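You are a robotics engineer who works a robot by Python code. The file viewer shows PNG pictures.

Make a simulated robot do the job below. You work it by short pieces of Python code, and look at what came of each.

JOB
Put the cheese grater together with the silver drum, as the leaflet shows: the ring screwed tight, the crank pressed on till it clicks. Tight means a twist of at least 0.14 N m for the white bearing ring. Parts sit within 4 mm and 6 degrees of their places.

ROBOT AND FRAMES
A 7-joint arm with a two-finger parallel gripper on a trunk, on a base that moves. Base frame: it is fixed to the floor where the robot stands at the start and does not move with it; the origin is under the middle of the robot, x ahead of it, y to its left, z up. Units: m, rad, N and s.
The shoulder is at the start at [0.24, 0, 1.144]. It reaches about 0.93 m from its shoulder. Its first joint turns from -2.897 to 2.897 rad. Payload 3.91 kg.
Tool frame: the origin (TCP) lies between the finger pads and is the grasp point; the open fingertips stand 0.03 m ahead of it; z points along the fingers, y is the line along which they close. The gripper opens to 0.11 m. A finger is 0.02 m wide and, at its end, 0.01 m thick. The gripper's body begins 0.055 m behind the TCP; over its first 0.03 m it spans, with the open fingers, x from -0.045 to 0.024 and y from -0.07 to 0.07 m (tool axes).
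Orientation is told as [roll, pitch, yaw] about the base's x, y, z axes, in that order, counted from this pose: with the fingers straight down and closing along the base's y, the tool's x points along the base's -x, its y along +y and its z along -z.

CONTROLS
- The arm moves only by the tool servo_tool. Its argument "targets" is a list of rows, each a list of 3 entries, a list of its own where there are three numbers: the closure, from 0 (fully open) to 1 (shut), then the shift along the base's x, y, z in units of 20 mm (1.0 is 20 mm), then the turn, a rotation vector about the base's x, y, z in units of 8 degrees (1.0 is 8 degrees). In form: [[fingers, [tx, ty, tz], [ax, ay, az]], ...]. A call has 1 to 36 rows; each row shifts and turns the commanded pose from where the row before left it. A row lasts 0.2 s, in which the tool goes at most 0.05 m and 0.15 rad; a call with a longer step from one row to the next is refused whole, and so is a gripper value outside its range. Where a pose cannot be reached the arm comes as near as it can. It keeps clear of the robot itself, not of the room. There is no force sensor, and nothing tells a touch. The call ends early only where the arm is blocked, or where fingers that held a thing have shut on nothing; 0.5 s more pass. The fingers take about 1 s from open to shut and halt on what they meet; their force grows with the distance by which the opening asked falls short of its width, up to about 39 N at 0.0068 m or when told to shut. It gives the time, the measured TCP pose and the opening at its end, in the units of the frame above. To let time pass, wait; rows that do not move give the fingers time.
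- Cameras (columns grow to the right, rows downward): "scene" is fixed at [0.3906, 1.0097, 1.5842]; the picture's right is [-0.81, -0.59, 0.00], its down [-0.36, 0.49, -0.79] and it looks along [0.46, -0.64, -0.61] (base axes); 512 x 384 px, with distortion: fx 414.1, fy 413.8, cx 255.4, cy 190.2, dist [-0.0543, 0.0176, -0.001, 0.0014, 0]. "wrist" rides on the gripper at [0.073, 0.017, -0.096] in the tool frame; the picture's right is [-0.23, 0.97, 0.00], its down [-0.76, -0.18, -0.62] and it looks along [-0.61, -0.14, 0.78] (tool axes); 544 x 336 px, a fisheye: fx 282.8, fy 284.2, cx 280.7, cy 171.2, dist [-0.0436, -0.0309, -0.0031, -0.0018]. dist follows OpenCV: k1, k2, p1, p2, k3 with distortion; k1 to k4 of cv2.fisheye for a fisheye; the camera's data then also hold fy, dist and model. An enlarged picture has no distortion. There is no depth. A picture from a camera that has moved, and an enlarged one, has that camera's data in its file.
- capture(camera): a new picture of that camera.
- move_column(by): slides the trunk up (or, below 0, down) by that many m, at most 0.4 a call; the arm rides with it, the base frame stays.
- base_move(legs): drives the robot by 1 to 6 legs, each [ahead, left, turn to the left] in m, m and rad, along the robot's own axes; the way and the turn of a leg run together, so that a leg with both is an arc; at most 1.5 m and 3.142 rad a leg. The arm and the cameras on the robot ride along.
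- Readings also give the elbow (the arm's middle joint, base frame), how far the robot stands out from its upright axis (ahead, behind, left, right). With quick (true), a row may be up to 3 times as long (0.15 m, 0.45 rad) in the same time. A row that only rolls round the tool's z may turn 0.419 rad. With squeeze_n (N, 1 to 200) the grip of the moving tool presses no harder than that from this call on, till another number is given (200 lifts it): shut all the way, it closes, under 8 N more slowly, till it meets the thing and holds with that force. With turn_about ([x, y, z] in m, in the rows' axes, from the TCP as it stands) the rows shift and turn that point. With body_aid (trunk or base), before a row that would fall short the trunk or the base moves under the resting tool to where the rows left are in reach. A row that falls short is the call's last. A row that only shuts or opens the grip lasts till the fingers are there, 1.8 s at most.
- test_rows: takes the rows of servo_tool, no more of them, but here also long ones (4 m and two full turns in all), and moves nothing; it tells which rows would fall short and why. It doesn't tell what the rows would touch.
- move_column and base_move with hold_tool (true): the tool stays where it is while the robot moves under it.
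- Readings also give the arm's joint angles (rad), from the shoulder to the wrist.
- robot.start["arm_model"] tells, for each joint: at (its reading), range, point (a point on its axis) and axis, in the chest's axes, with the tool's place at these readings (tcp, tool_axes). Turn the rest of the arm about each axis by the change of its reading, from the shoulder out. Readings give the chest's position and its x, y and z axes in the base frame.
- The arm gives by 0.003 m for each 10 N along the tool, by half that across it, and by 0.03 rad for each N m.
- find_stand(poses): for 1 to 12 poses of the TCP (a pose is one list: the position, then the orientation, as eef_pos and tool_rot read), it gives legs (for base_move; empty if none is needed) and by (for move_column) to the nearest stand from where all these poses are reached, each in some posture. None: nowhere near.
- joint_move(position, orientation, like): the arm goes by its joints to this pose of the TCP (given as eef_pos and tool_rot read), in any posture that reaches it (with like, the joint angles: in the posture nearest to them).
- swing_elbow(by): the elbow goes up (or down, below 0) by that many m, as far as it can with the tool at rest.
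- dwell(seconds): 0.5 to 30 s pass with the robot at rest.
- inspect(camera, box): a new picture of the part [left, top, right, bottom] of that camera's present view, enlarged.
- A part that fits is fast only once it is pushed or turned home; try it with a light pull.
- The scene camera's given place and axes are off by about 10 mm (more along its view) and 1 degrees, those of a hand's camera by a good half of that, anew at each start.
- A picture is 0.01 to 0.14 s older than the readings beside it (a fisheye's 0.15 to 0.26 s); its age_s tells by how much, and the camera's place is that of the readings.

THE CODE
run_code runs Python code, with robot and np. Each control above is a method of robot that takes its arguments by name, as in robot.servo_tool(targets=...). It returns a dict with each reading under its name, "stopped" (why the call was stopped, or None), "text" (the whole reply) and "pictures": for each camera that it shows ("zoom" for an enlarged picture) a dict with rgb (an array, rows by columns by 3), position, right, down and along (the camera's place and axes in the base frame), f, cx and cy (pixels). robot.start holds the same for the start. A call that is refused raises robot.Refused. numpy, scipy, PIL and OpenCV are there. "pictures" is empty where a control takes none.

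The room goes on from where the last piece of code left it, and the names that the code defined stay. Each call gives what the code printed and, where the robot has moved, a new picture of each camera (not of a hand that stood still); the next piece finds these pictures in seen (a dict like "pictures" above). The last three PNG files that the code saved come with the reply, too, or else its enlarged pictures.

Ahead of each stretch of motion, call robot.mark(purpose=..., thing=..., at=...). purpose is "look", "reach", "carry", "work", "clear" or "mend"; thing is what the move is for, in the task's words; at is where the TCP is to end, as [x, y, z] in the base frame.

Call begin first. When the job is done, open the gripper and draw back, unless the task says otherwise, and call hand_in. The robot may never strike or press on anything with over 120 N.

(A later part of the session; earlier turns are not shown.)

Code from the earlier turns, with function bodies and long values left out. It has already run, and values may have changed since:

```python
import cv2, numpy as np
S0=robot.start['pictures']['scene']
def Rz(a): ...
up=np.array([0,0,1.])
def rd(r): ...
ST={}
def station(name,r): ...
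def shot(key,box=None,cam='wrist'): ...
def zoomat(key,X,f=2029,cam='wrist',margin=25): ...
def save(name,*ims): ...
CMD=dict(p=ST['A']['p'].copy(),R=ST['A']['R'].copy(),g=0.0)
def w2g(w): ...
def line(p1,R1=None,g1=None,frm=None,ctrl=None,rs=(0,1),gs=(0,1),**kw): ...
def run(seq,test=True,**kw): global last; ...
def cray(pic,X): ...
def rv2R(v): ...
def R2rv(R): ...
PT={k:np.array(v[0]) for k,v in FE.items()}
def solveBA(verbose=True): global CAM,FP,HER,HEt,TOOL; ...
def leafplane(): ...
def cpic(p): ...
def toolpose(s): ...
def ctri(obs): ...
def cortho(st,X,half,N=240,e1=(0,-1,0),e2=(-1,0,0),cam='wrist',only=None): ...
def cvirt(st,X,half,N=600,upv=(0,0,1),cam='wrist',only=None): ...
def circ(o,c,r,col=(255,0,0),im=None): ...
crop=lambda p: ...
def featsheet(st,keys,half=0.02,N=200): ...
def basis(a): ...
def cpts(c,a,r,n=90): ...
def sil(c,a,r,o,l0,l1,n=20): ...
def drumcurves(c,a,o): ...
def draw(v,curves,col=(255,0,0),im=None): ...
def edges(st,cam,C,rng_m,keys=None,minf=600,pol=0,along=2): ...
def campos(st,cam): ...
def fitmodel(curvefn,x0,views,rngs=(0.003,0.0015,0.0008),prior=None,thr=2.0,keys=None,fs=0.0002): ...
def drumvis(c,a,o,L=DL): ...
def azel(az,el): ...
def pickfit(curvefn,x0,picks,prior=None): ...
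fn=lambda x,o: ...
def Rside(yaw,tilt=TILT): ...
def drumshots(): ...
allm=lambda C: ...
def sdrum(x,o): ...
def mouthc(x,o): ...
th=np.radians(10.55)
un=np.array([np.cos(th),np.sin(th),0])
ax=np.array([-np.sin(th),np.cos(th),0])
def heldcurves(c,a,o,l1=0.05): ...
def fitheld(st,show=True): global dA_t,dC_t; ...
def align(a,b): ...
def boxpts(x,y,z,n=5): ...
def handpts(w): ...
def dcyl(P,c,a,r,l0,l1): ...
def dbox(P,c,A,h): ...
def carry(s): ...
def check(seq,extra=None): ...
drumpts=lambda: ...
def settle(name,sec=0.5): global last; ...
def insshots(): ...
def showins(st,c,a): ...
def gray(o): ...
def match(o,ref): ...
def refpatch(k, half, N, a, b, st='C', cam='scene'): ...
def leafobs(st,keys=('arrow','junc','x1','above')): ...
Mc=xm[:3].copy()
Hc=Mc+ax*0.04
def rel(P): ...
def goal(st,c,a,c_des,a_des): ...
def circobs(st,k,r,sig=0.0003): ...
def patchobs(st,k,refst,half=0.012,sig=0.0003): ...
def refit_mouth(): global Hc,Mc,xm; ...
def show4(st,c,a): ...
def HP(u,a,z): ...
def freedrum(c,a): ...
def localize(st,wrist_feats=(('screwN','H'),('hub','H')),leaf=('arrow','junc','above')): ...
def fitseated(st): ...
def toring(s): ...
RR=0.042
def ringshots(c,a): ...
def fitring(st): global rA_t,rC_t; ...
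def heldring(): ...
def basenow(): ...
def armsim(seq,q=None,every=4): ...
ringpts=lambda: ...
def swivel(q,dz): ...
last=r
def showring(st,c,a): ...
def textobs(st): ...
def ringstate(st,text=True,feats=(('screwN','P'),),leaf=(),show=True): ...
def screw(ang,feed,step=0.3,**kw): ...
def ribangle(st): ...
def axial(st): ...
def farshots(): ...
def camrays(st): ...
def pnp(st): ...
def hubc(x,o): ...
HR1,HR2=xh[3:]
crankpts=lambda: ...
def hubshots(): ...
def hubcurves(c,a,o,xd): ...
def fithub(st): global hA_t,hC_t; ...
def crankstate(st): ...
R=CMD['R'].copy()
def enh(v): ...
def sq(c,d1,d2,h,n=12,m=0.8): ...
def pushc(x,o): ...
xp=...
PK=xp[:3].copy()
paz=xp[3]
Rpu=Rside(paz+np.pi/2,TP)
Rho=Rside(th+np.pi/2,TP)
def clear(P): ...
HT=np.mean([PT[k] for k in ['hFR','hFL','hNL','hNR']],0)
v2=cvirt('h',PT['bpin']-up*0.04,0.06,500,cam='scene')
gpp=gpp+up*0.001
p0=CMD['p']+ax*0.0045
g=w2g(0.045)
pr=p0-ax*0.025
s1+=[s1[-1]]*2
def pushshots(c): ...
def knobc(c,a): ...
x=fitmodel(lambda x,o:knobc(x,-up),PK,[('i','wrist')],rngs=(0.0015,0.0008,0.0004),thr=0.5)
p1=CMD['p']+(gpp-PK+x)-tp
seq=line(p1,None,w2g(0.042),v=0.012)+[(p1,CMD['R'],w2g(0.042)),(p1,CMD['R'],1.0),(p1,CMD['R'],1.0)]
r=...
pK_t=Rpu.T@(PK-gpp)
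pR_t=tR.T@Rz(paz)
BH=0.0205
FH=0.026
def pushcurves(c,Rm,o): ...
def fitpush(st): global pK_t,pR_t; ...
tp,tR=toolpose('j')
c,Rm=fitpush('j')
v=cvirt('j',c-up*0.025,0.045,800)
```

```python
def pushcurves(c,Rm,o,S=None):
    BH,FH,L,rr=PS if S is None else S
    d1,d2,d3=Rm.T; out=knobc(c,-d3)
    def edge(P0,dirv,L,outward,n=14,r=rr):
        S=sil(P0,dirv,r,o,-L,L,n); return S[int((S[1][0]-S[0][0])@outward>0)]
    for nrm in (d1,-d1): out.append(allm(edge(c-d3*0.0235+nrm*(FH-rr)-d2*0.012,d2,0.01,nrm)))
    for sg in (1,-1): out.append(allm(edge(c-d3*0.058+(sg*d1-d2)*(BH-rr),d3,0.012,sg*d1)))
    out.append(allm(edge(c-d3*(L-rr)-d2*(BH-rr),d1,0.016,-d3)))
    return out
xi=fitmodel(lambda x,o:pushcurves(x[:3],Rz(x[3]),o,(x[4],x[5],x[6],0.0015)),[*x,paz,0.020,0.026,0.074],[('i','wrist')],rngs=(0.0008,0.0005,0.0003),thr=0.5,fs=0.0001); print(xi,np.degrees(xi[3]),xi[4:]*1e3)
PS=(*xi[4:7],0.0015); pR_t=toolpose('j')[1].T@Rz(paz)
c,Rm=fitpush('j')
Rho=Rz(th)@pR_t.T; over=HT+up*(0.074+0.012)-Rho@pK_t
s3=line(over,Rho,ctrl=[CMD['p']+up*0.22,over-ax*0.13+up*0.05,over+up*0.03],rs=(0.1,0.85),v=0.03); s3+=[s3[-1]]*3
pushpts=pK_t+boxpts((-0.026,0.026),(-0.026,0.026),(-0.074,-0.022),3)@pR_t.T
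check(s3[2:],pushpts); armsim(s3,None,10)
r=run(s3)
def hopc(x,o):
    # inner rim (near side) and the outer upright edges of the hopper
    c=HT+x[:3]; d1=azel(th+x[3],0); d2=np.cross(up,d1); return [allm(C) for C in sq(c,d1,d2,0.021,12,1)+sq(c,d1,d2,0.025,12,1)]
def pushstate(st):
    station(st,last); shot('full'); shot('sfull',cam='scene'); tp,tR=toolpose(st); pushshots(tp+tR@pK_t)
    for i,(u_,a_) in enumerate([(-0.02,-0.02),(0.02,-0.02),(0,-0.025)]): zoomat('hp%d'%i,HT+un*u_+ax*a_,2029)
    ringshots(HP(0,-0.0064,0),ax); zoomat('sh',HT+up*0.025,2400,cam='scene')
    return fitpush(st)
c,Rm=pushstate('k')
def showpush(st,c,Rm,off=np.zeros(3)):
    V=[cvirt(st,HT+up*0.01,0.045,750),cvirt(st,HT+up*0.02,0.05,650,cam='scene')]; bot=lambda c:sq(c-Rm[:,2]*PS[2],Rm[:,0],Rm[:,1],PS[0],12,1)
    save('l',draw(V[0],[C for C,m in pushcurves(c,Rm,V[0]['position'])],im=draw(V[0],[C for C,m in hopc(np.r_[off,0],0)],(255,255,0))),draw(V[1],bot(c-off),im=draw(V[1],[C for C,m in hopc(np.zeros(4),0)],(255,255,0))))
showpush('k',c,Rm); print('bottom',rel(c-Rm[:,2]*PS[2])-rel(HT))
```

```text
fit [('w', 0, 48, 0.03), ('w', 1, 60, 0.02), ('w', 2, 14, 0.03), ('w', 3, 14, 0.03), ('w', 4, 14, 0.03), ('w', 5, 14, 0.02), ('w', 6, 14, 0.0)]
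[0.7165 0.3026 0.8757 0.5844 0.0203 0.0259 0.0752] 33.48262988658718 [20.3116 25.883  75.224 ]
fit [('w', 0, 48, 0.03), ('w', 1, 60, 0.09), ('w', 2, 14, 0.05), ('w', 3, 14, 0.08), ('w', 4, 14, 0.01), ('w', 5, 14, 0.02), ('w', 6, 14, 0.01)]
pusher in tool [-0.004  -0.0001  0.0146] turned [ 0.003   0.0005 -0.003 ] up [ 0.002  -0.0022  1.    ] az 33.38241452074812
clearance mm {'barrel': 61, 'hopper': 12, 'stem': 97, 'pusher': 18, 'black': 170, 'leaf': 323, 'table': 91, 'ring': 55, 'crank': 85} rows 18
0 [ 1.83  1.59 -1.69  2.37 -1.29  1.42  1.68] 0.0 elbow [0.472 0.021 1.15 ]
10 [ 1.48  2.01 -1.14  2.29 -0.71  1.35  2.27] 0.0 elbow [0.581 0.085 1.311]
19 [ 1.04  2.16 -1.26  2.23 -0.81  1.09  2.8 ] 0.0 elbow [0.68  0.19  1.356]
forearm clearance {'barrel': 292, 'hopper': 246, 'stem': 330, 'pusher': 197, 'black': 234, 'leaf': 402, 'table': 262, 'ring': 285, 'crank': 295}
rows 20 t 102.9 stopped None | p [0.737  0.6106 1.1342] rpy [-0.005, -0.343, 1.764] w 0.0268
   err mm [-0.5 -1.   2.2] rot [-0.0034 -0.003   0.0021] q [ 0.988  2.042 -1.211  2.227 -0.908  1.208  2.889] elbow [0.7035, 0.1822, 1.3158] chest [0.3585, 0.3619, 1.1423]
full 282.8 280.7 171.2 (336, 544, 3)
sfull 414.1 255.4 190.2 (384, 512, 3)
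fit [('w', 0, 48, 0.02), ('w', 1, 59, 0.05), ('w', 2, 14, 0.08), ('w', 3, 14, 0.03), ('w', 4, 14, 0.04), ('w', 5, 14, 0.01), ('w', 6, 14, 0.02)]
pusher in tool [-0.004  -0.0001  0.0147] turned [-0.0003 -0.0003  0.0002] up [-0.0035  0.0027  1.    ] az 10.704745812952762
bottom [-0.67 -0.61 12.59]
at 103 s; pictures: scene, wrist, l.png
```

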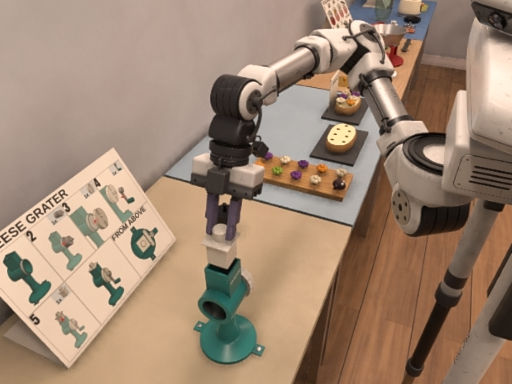

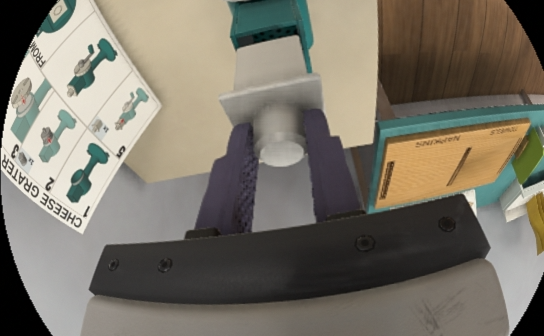

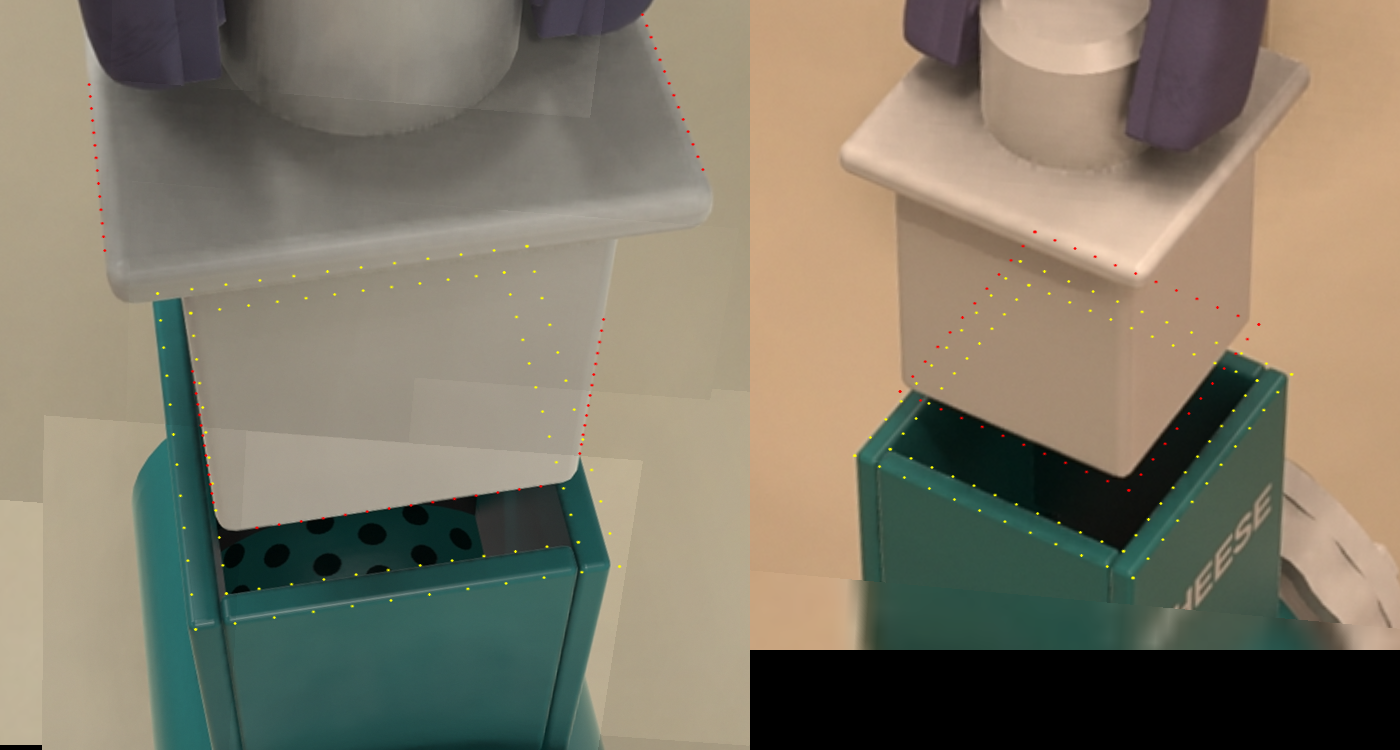

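```python
def redge(P0,dirv,L,outward,o,r,n=14):
    S=sil(P0,dirv,r,o,-L,L,n); return allm(S[int((S[1][0]-S[0][0])@outward>0)])
def hop_w(c,o,hi,ho,r=0.001):
    return [redge(c-ax*(hi+r)-up*r,un,0.016,ax,o,r),redge(c-un*(ho-r)-up*r,ax,0.015,-un,o,r),redge(c+un*(ho-r)-up*r-ax*0.018,ax,0.004,un,o,r,8),redge(c+(un-ax)*(ho-r)-up*0.018,up,0.014,un,o,r)]
def hop_s(c,o,hi,ho,r=0.001):
    return [redge(c+ax*(hi+r)-up*r,un,0.016,-ax,o,r),redge(c-un*(hi+r)-up*r,ax,0.016,un,o,r),redge(c+(un+ax)*(ho-r)-up*0.018,up,0.012,un,o,r),redge(c-(un+ax)*(ho-r)-up*0.014,up,0.01,-un,o,r)]
def push_s(c,Rm,o):
    BH,FH,L,r=PS; d1,d2,d3=Rm.T; b=c-d3*(L-r)
    return [redge(b+d2*(BH-r),d1,0.016,-d3,o,r),redge(b-d1*(BH-r),d2,0.016,-d3,o,r),redge(c-d3*0.056+(d1+d2)*(BH-r),d3,0.012,d1,o,r),redge(c-d3*0.058-(d1+d2)*(BH-r),d3,0.01,-d1,o,r)]
xhop=fitmodel(lambda x,o:hop_s(HT+un*x[0]+ax*x[1],o,x[2],x[3]),[0,0,0.021,0.0243],[('k','scene')],rngs=(0.001,0.0005),thr=0.5,fs=0.0001); print('hopper',xhop*1e3)
HT2=HT+un*xhop[0]+ax*xhop[1]
def pushoff(st,c,Rm):
    f=lambda x,o:push_s(c-x,Rm,o) if o[2]>1.5 else hop_w(HT2+x,o,*xhop[2:])
    x=fitmodel(f,np.zeros(3),[(st,'wrist'),(st,'scene')],rngs=(0.0015,0.0008,0.0004),thr=0.5,fs=0.0001,prior=lambda x:x/0.001)
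    print('offset',x*1e3,'bottom',rel(c-x-Rm[:,2]*PS[2])-rel(HT2))
    V=[cvirt(st,HT+up*0.01,0.04,700),cvirt(st,HT+up*0.015,0.04,700,cam='scene')]
    save('l',*[draw(v,[C for C,m in f(x,v['position'])]) for v in V]); return x
off=pushoff('k',c,Rm)
```

```text
fit [('s', 0, 14, 0.0), ('s', 1, 14, 0.0), ('s', 2, 12, 0.0), ('s', 3, 14, 0.01)]
hopper [ 0.3457 -0.2246 20.9174 24.9692]
fit [('w', 0, 14, 0.01), ('w', 1, 14, 0.18), ('w', 2, 8, 0.0), ('w', 3, 14, 0.02), ('s', 0, 14, 0.04), ('s', 1, 14, 0.08), ('s', 2, 14, 0.33), ('s', 3, 14, 0.28)]
offset [-1.0938  0.2784 -0.0841] bottom [ 0.02 -0.85 12.67]
at 103 s; pictures: l.png
```

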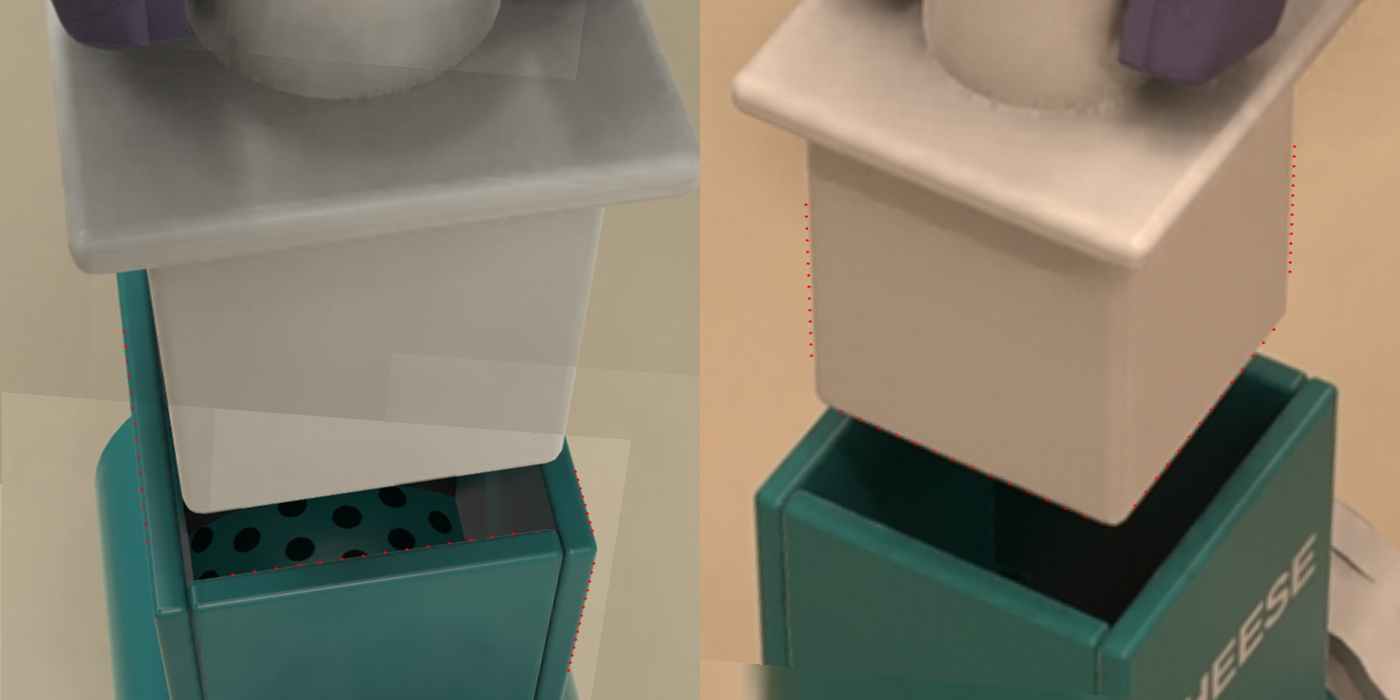

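```python
def pushgoal(st,c,Rm,off,h):
    tp,tR=toolpose(st); dR=Rz(th)@Rm.T; tp2=HT2+off+up*(PS[2]+h)-dR@(c-tp)
    return CMD['p']+tp2-tp,dR@CMD['R']
p1,R1=pushgoal('k',c,Rm,off,0.0025)
seq=line(p1,R1,v=0.005,rs=(0,0.6)); seq+=[seq[-1]]*2
r=run(seq); c,Rm=pushstate('m'); off=pushoff('m',c,Rm)
```

```text
rows 6 t 104.2 stopped None | p [0.7381 0.6125 1.1231] rpy [0.0, -0.353, 1.761] w 0.0268
   err mm [0.5 0.3 1.3] rot [ 0.0028 -0.      0.0035] q [ 0.986  2.032 -1.236  2.241 -0.925  1.182  2.89 ] elbow [0.7064, 0.1836, 1.3166] chest [0.3584, 0.3619, 1.1423]
full 282.8 280.7 171.2 (336, 544, 3)
sfull 414.1 255.4 190.2 (384, 512, 3)
fit [('w', 0, 48, 0.02), ('w', 1, 57, 0.05), ('w', 2, 14, 0.04), ('w', 3, 14, 0.06), ('w', 4, 14, 0.03), ('w', 5, 14, 0.01), ('w', 6, 14, 0.03)]
pusher in tool [-0.004  -0.0001  0.0147] turned [ 0.0004 -0.0001 -0.0006] up [ 0.0016 -0.0054  1.    ] az 10.590567973676942
fit [('w', 0, 14, 0.03), ('w', 1, 14, 0.08), ('w', 2, 8, 0.05), ('w', 3, 14, 0.09), ('s', 0, 14, 0.02), ('s', 1, 14, 0.05), ('s', 2, 14, 0.28), ('s', 3, 14, 0.4)]
offset [ 0.6126 -0.0529 -0.4829] bottom [-0.34  0.7   2.3 ]
at 104 s; pictures: scene, wrist, l.png
```

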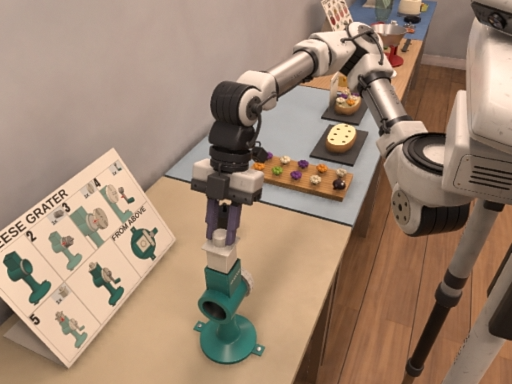

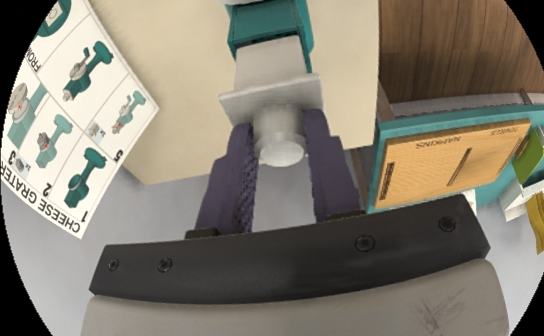

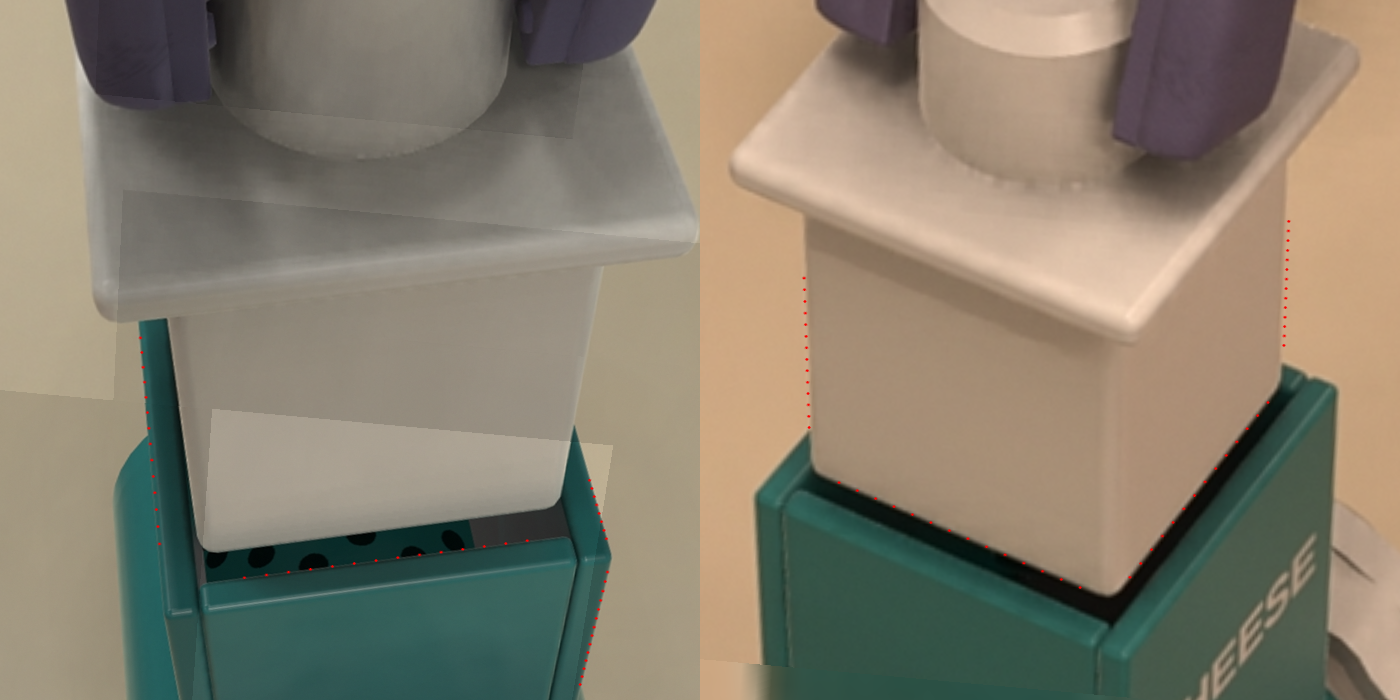

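```python
R=CMD['R'].copy(); pm=CMD['p']+un*0.00025-ax*0.0005
r=run([(pm-up*d,R,1.0) for d in (0.0008,0.003,0.006,0.009,0.009)])
lag=(rd(r)['p']-CMD['p'])[2]-0.0015; print('lag',lag)
if lag<0.0025 and not r['stopped']:
    seq=line(pm-up*0.0515,v=0.008); seq.append(seq[-1]); r=run(seq)
c,Rm=pushstate('n'); print('bottom',rel(c-Rm[:,2]*PS[2])-rel(HT2))
save('l',cvirt('n',HT+up*0.0,0.05,650),cvirt('n',HT+up*0.0,0.05,650,cam='scene'))
```

```text
rows 5 t 105.3 stopped None | p [0.7388 0.6115 1.1142] rpy [0.001, -0.351, 1.761] w 0.0268
   err mm [ 0.9 -0.3  1.4] rot [0.0007 0.0005 0.0039] q [ 0.981  2.028 -1.26   2.251 -0.942  1.164  2.892] elbow [0.7077, 0.1835, 1.3132] chest [0.3585, 0.3618, 1.1423]
lag -0.00011757674732420934
rows 8 t 107.0 stopped None | p [0.7384 0.6115 1.0734] rpy [0.0, -0.353, 1.761] w 0.0268
   err mm [ 0.5 -0.3  3.1] rot [ 0.0028 -0.      0.0035] q [ 0.965  1.998 -1.361  2.306 -1.04   1.087  2.916] elbow [0.7149, 0.1869, 1.3024] chest [0.3595, 0.3619, 1.1446]
full 282.8 280.7 171.2 (336, 544, 3)
sfull 414.1 255.4 190.2 (384, 512, 3)
fit [('w', 0, 48, 0.02), ('w', 1, 59, 0.06), ('w', 2, 14, 0.01), ('w', 3, 14, 0.02), ('w', 4, 2, 0.05), ('w', 5, 7, 0.35), ('w', 6, 13, 0.11)]
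pusher in tool [-0.004  -0.0001  0.0148] turned [-0.001   0.0053  0.0022] up [ 0.0067 -0.0042  1.    ] az 10.781028247006022
bottom [ -0.31   0.78 -48.24]
at 107 s; pictures: scene, wrist, l.png
```

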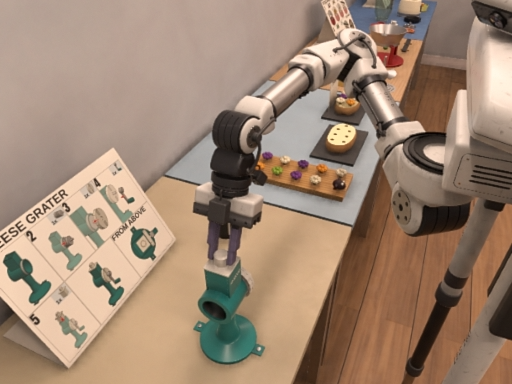

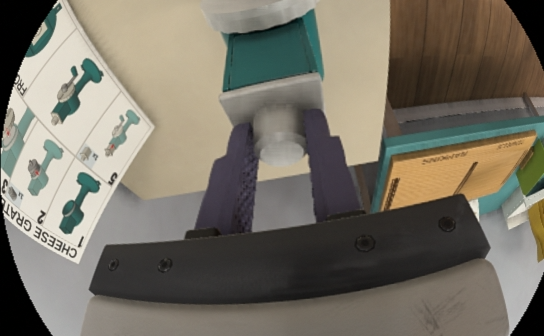

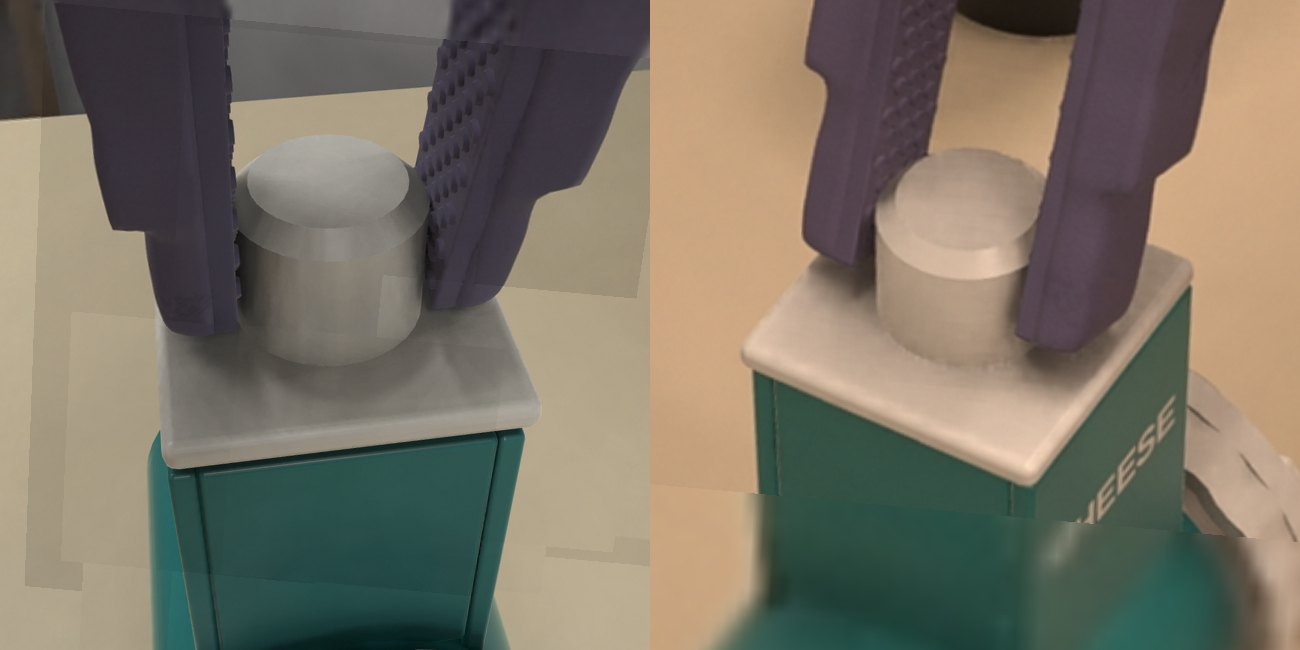

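```python
pd=CMD['p']-up*0.0035; g=w2g(0.06)
robot.mark(purpose='work',thing='pusher',at=[float(v) for v in pd])
r=run([(pd+up*0.0015,R,1.0),(pd,R,1.0)])
pe=pd-ax*0.15+up*0.04
robot.mark(purpose='clear',thing='pusher',at=[float(v) for v in pe])
seq=[(pd,R,g)]+line(pe,None,0.0,frm=(pd,R,g),ctrl=[pd+up*0.05-ax*0.02],gs=(0.2,0.9),v=0.03); seq.append(seq[-1])
r=run(seq); station('o',r); shot('full'); shot('sfull',cam='scene')
ringshots(HP(0,-0.0064,0),ax); zoomat('hubz',HP(0,-0.028,0),2029); zoomat('kn',HP(0,-0.03,-0.055),1500); zoomat('pk',HT+up*0.01,1500); zoomat('hm',HT-up*0.03,1500)
for i,P in enumerate([HT,Hc+ax*0.03,Mc-up*0.03]): zoomat('s%d'%i,P,2200,cam='scene')
save('l',cvirt('o',Mc+up*0.02,0.11,750),cvirt('o',Hc+up*0.01,0.11,650,cam='scene'))
```

```text
rows 2 t 107.6 stopped None | p [0.7385 0.6115 1.0733] rpy [0.0, -0.351, 1.761] w 0.0268
   err mm [ 0.6 -0.3  6.5] rot [ 0.0008 -0.0004  0.0035] q [ 0.963  2.    -1.365  2.302 -1.04   1.087  2.915] elbow [0.7148, 0.1858, 1.2996] chest [0.3591, 0.3616, 1.1448]
rows 9 t 110.0 stopped None | p [0.7653 0.4643 1.1087] rpy [-0.002, -0.351, 1.761] w 0.11
   err mm [-0.1  0.   1.9] rot [ 0.0012 -0.0022  0.0028] q [ 1.395  1.838 -1.183  2.299 -0.925  1.37   2.557] elbow [0.6171, 0.0754, 1.2526] chest [0.3596, 0.3604, 1.1436]
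full 282.8 280.7 171.2 (336, 544, 3)
sfull 414.1 255.4 190.2 (384, 512, 3)
at 110 s; pictures: scene, wrist, l.png
```

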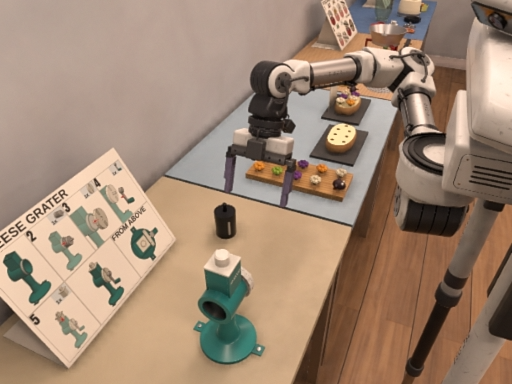

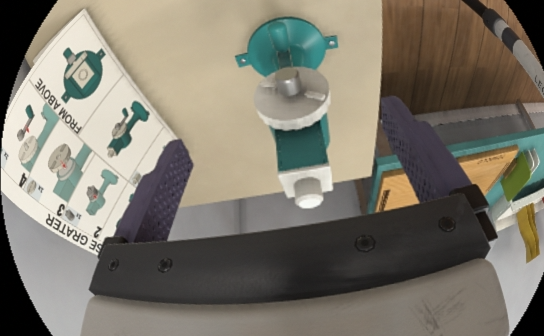

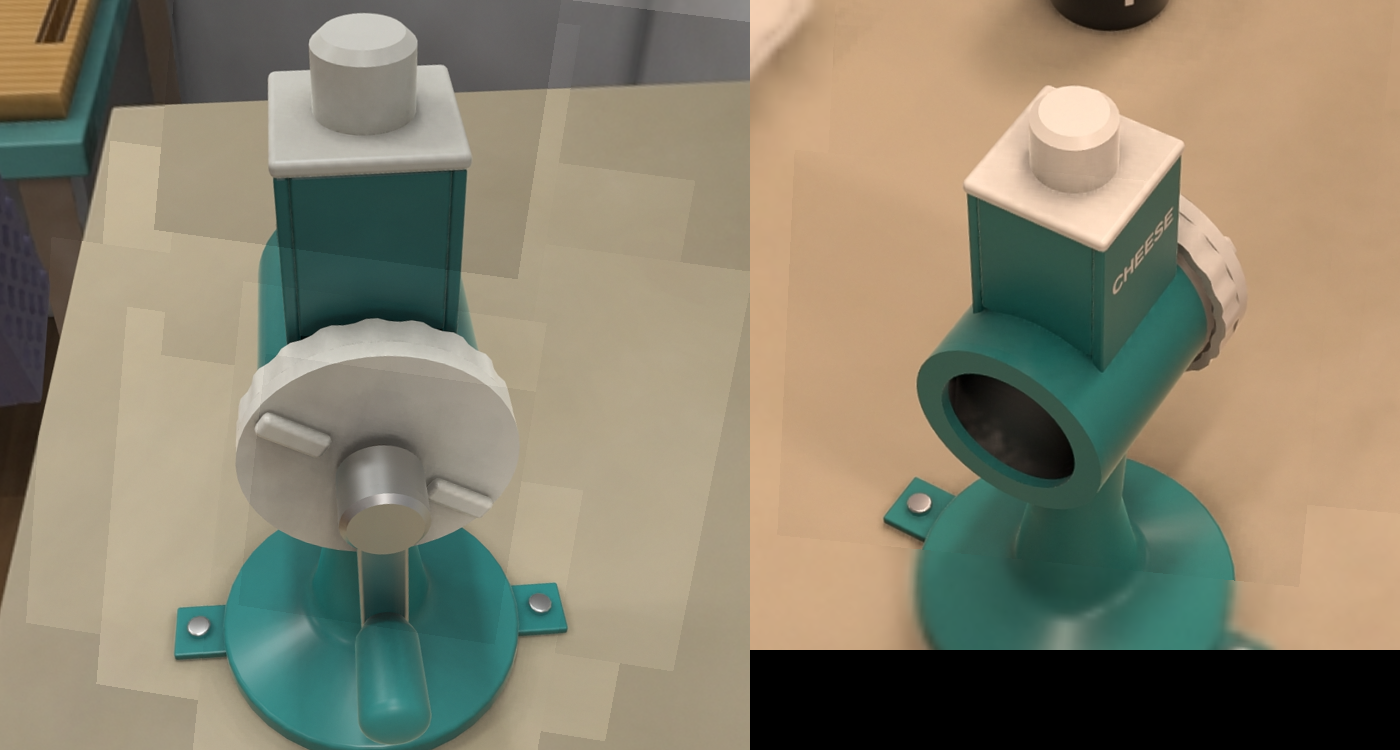

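```python
xo=fitmodel(lambda x,o:[allm(cpts(HP(*x)-ax*0.00645,ax,RR,180))],np.zeros(3),[('o','wrist')],rngs=(0.003,0.0015,0.0005),thr=1.0,fs=0.0001); off=HP(*xo)-Mc
xh2=fitmodel(lambda x,o:hubcurves(HP(x[0],x[1],-0.0008)+off,ax,o,None)[:1],[0,-0.032],[('o','wrist')],rngs=(0.001,0.0005),thr=0.5,fs=0.0001); print('hub top u,a mm',xh2*1e3)
xk=fitmodel(lambda x,o:knobc(HT2+un*x[0]+up*x[1],-up)[:1],[0,0.026],[('o','scene')],rngs=(0.001,0.0005),thr=0.5,fs=0.0001); print('pusher knob top over rim mm',xk*1e3)
v=cvirt('o',Mc-ax*0.015,0.055,600); v2=cvirt('o',HT+up*0.005,0.045,600,cam='scene')
save('l',draw(v,[cpts(HP(*xo)-ax*0.00645,ax,RR),cpts(HP(xh2[0],xh2[1],-0.0008)+off,ax,HR1,30)]),draw(v2,[cpts(HT2+un*xk[0]+up*xk[1],up,0.011,30)]))
save('l2',S0,ST['o']['pics']['sfull'])
```

```text
fit [('w', 0, 94, 0.18)]
fit [('w', 0, 39, 0.16)]
hub top u,a mm [  1.0388 -32.2588]
fit [('s', 0, 48, 0.01)]
pusher knob top over rim mm [ 0.2681 26.761 ]
at 110 s; pictures: l.png, l2.png
```

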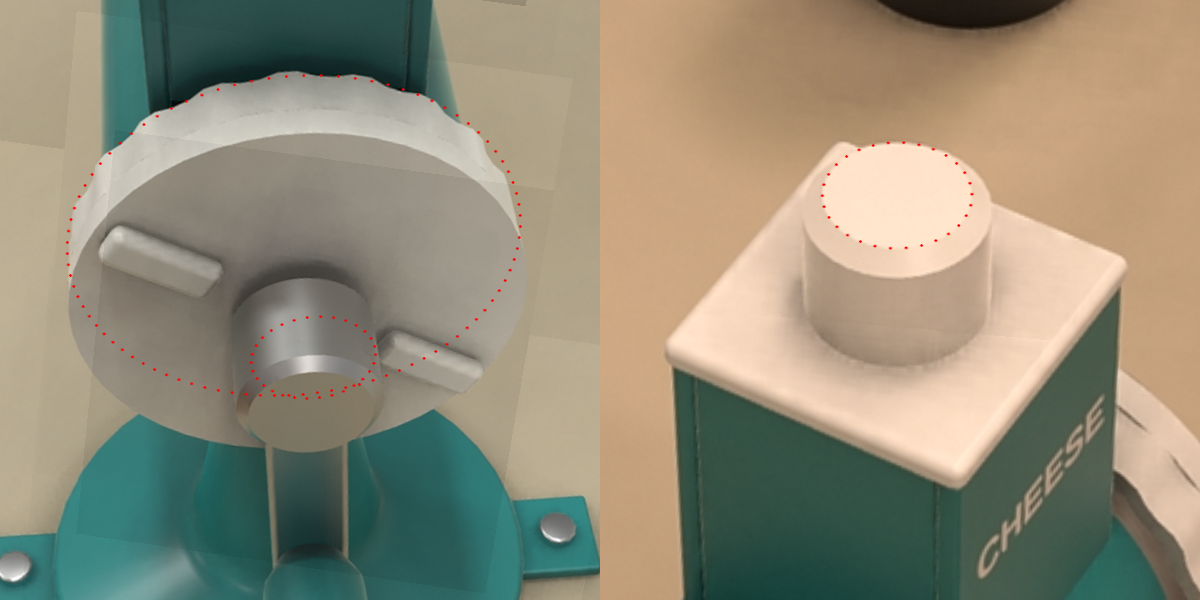

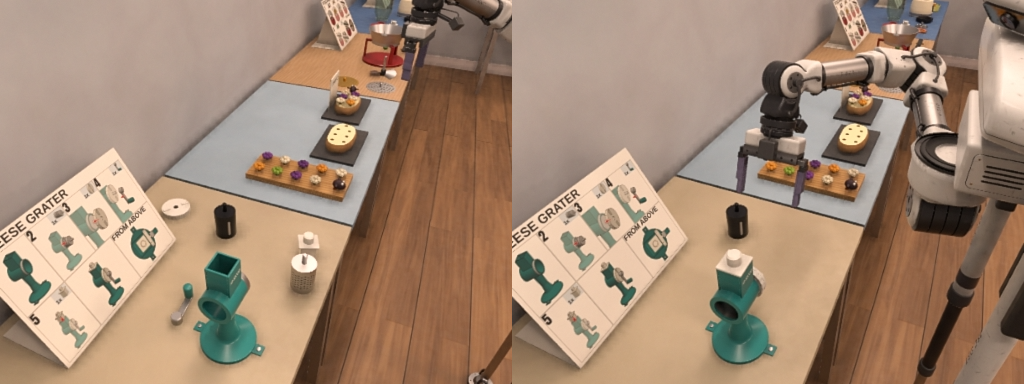

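```python
settle('p'); ringshots(HP(0,-0.0064,0),ax); zoomat('hubz',HP(0,-0.028,0),2029)
xo=fitmodel(lambda x,o:[allm(cpts(HP(*x)-ax*0.00645,ax,RR,180))],np.zeros(3),[('p','wrist')],rngs=(0.002,0.001,0.0005),thr=1.0,fs=0.0001); off=HP(*xo)-Mc; print('ring offset',xo*1e3)
xh2=fitmodel(lambda x,o:hubcurves(HP(x[0],x[1],-0.0008)+off,ax,o,None)[:1],[0,-0.032],[('p','wrist')],rngs=(0.001,0.0005),thr=0.5,fs=0.0001); print('hub top u,a mm',xh2*1e3)
v=cvirt('p',Mc-ax*0.015,0.055,600)
save('l',draw(v,[cpts(HP(*xo)-ax*0.00645,ax,RR),cpts(HP(xh2[0],xh2[1],-0.0008)+off,ax,HR1,30)]))
```

```text
t 110.5 p [0.7653 0.4648 1.1085] err mm [-0.1  0.5  1.7] rot [ 0.0006 -0.0043  0.0052] w 0.11 chest [0.3596, 0.3605, 1.1436]
full 282.8 280.7 171.2 (336, 544, 3)
sfull 414.1 255.4 190.2 (384, 512, 3)
fit [('w', 0, 179, 0.02)]
ring offset [-0.1513  0.0214  0.054 ]
fit [('w', 0, 60, 0.02)]
hub top u,a mm [ -0.003  -31.1379]
at 111 s; pictures: scene, wrist, l.png
```

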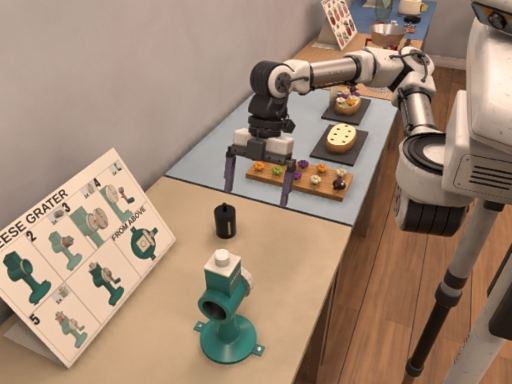

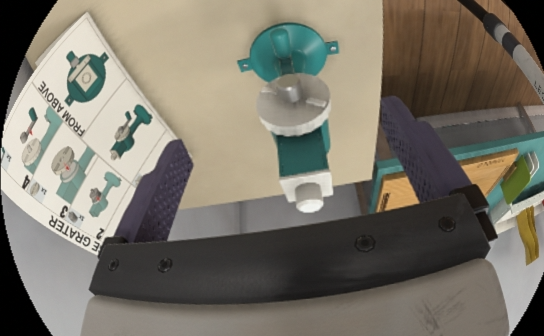

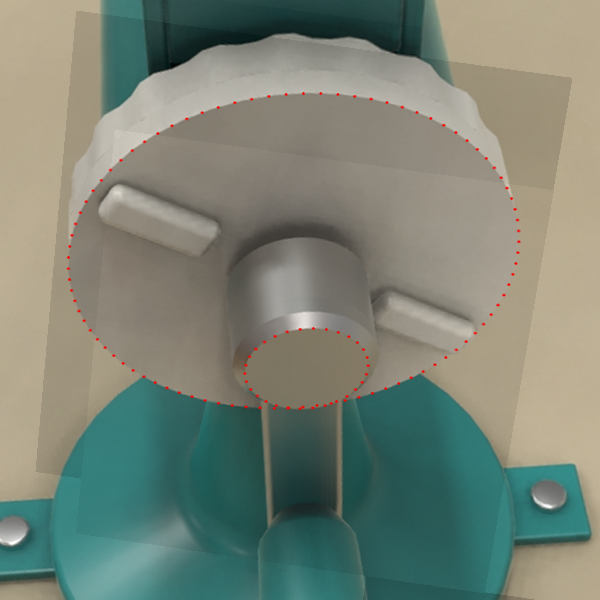

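Request:
hand_in()

```text
Handed in.
```

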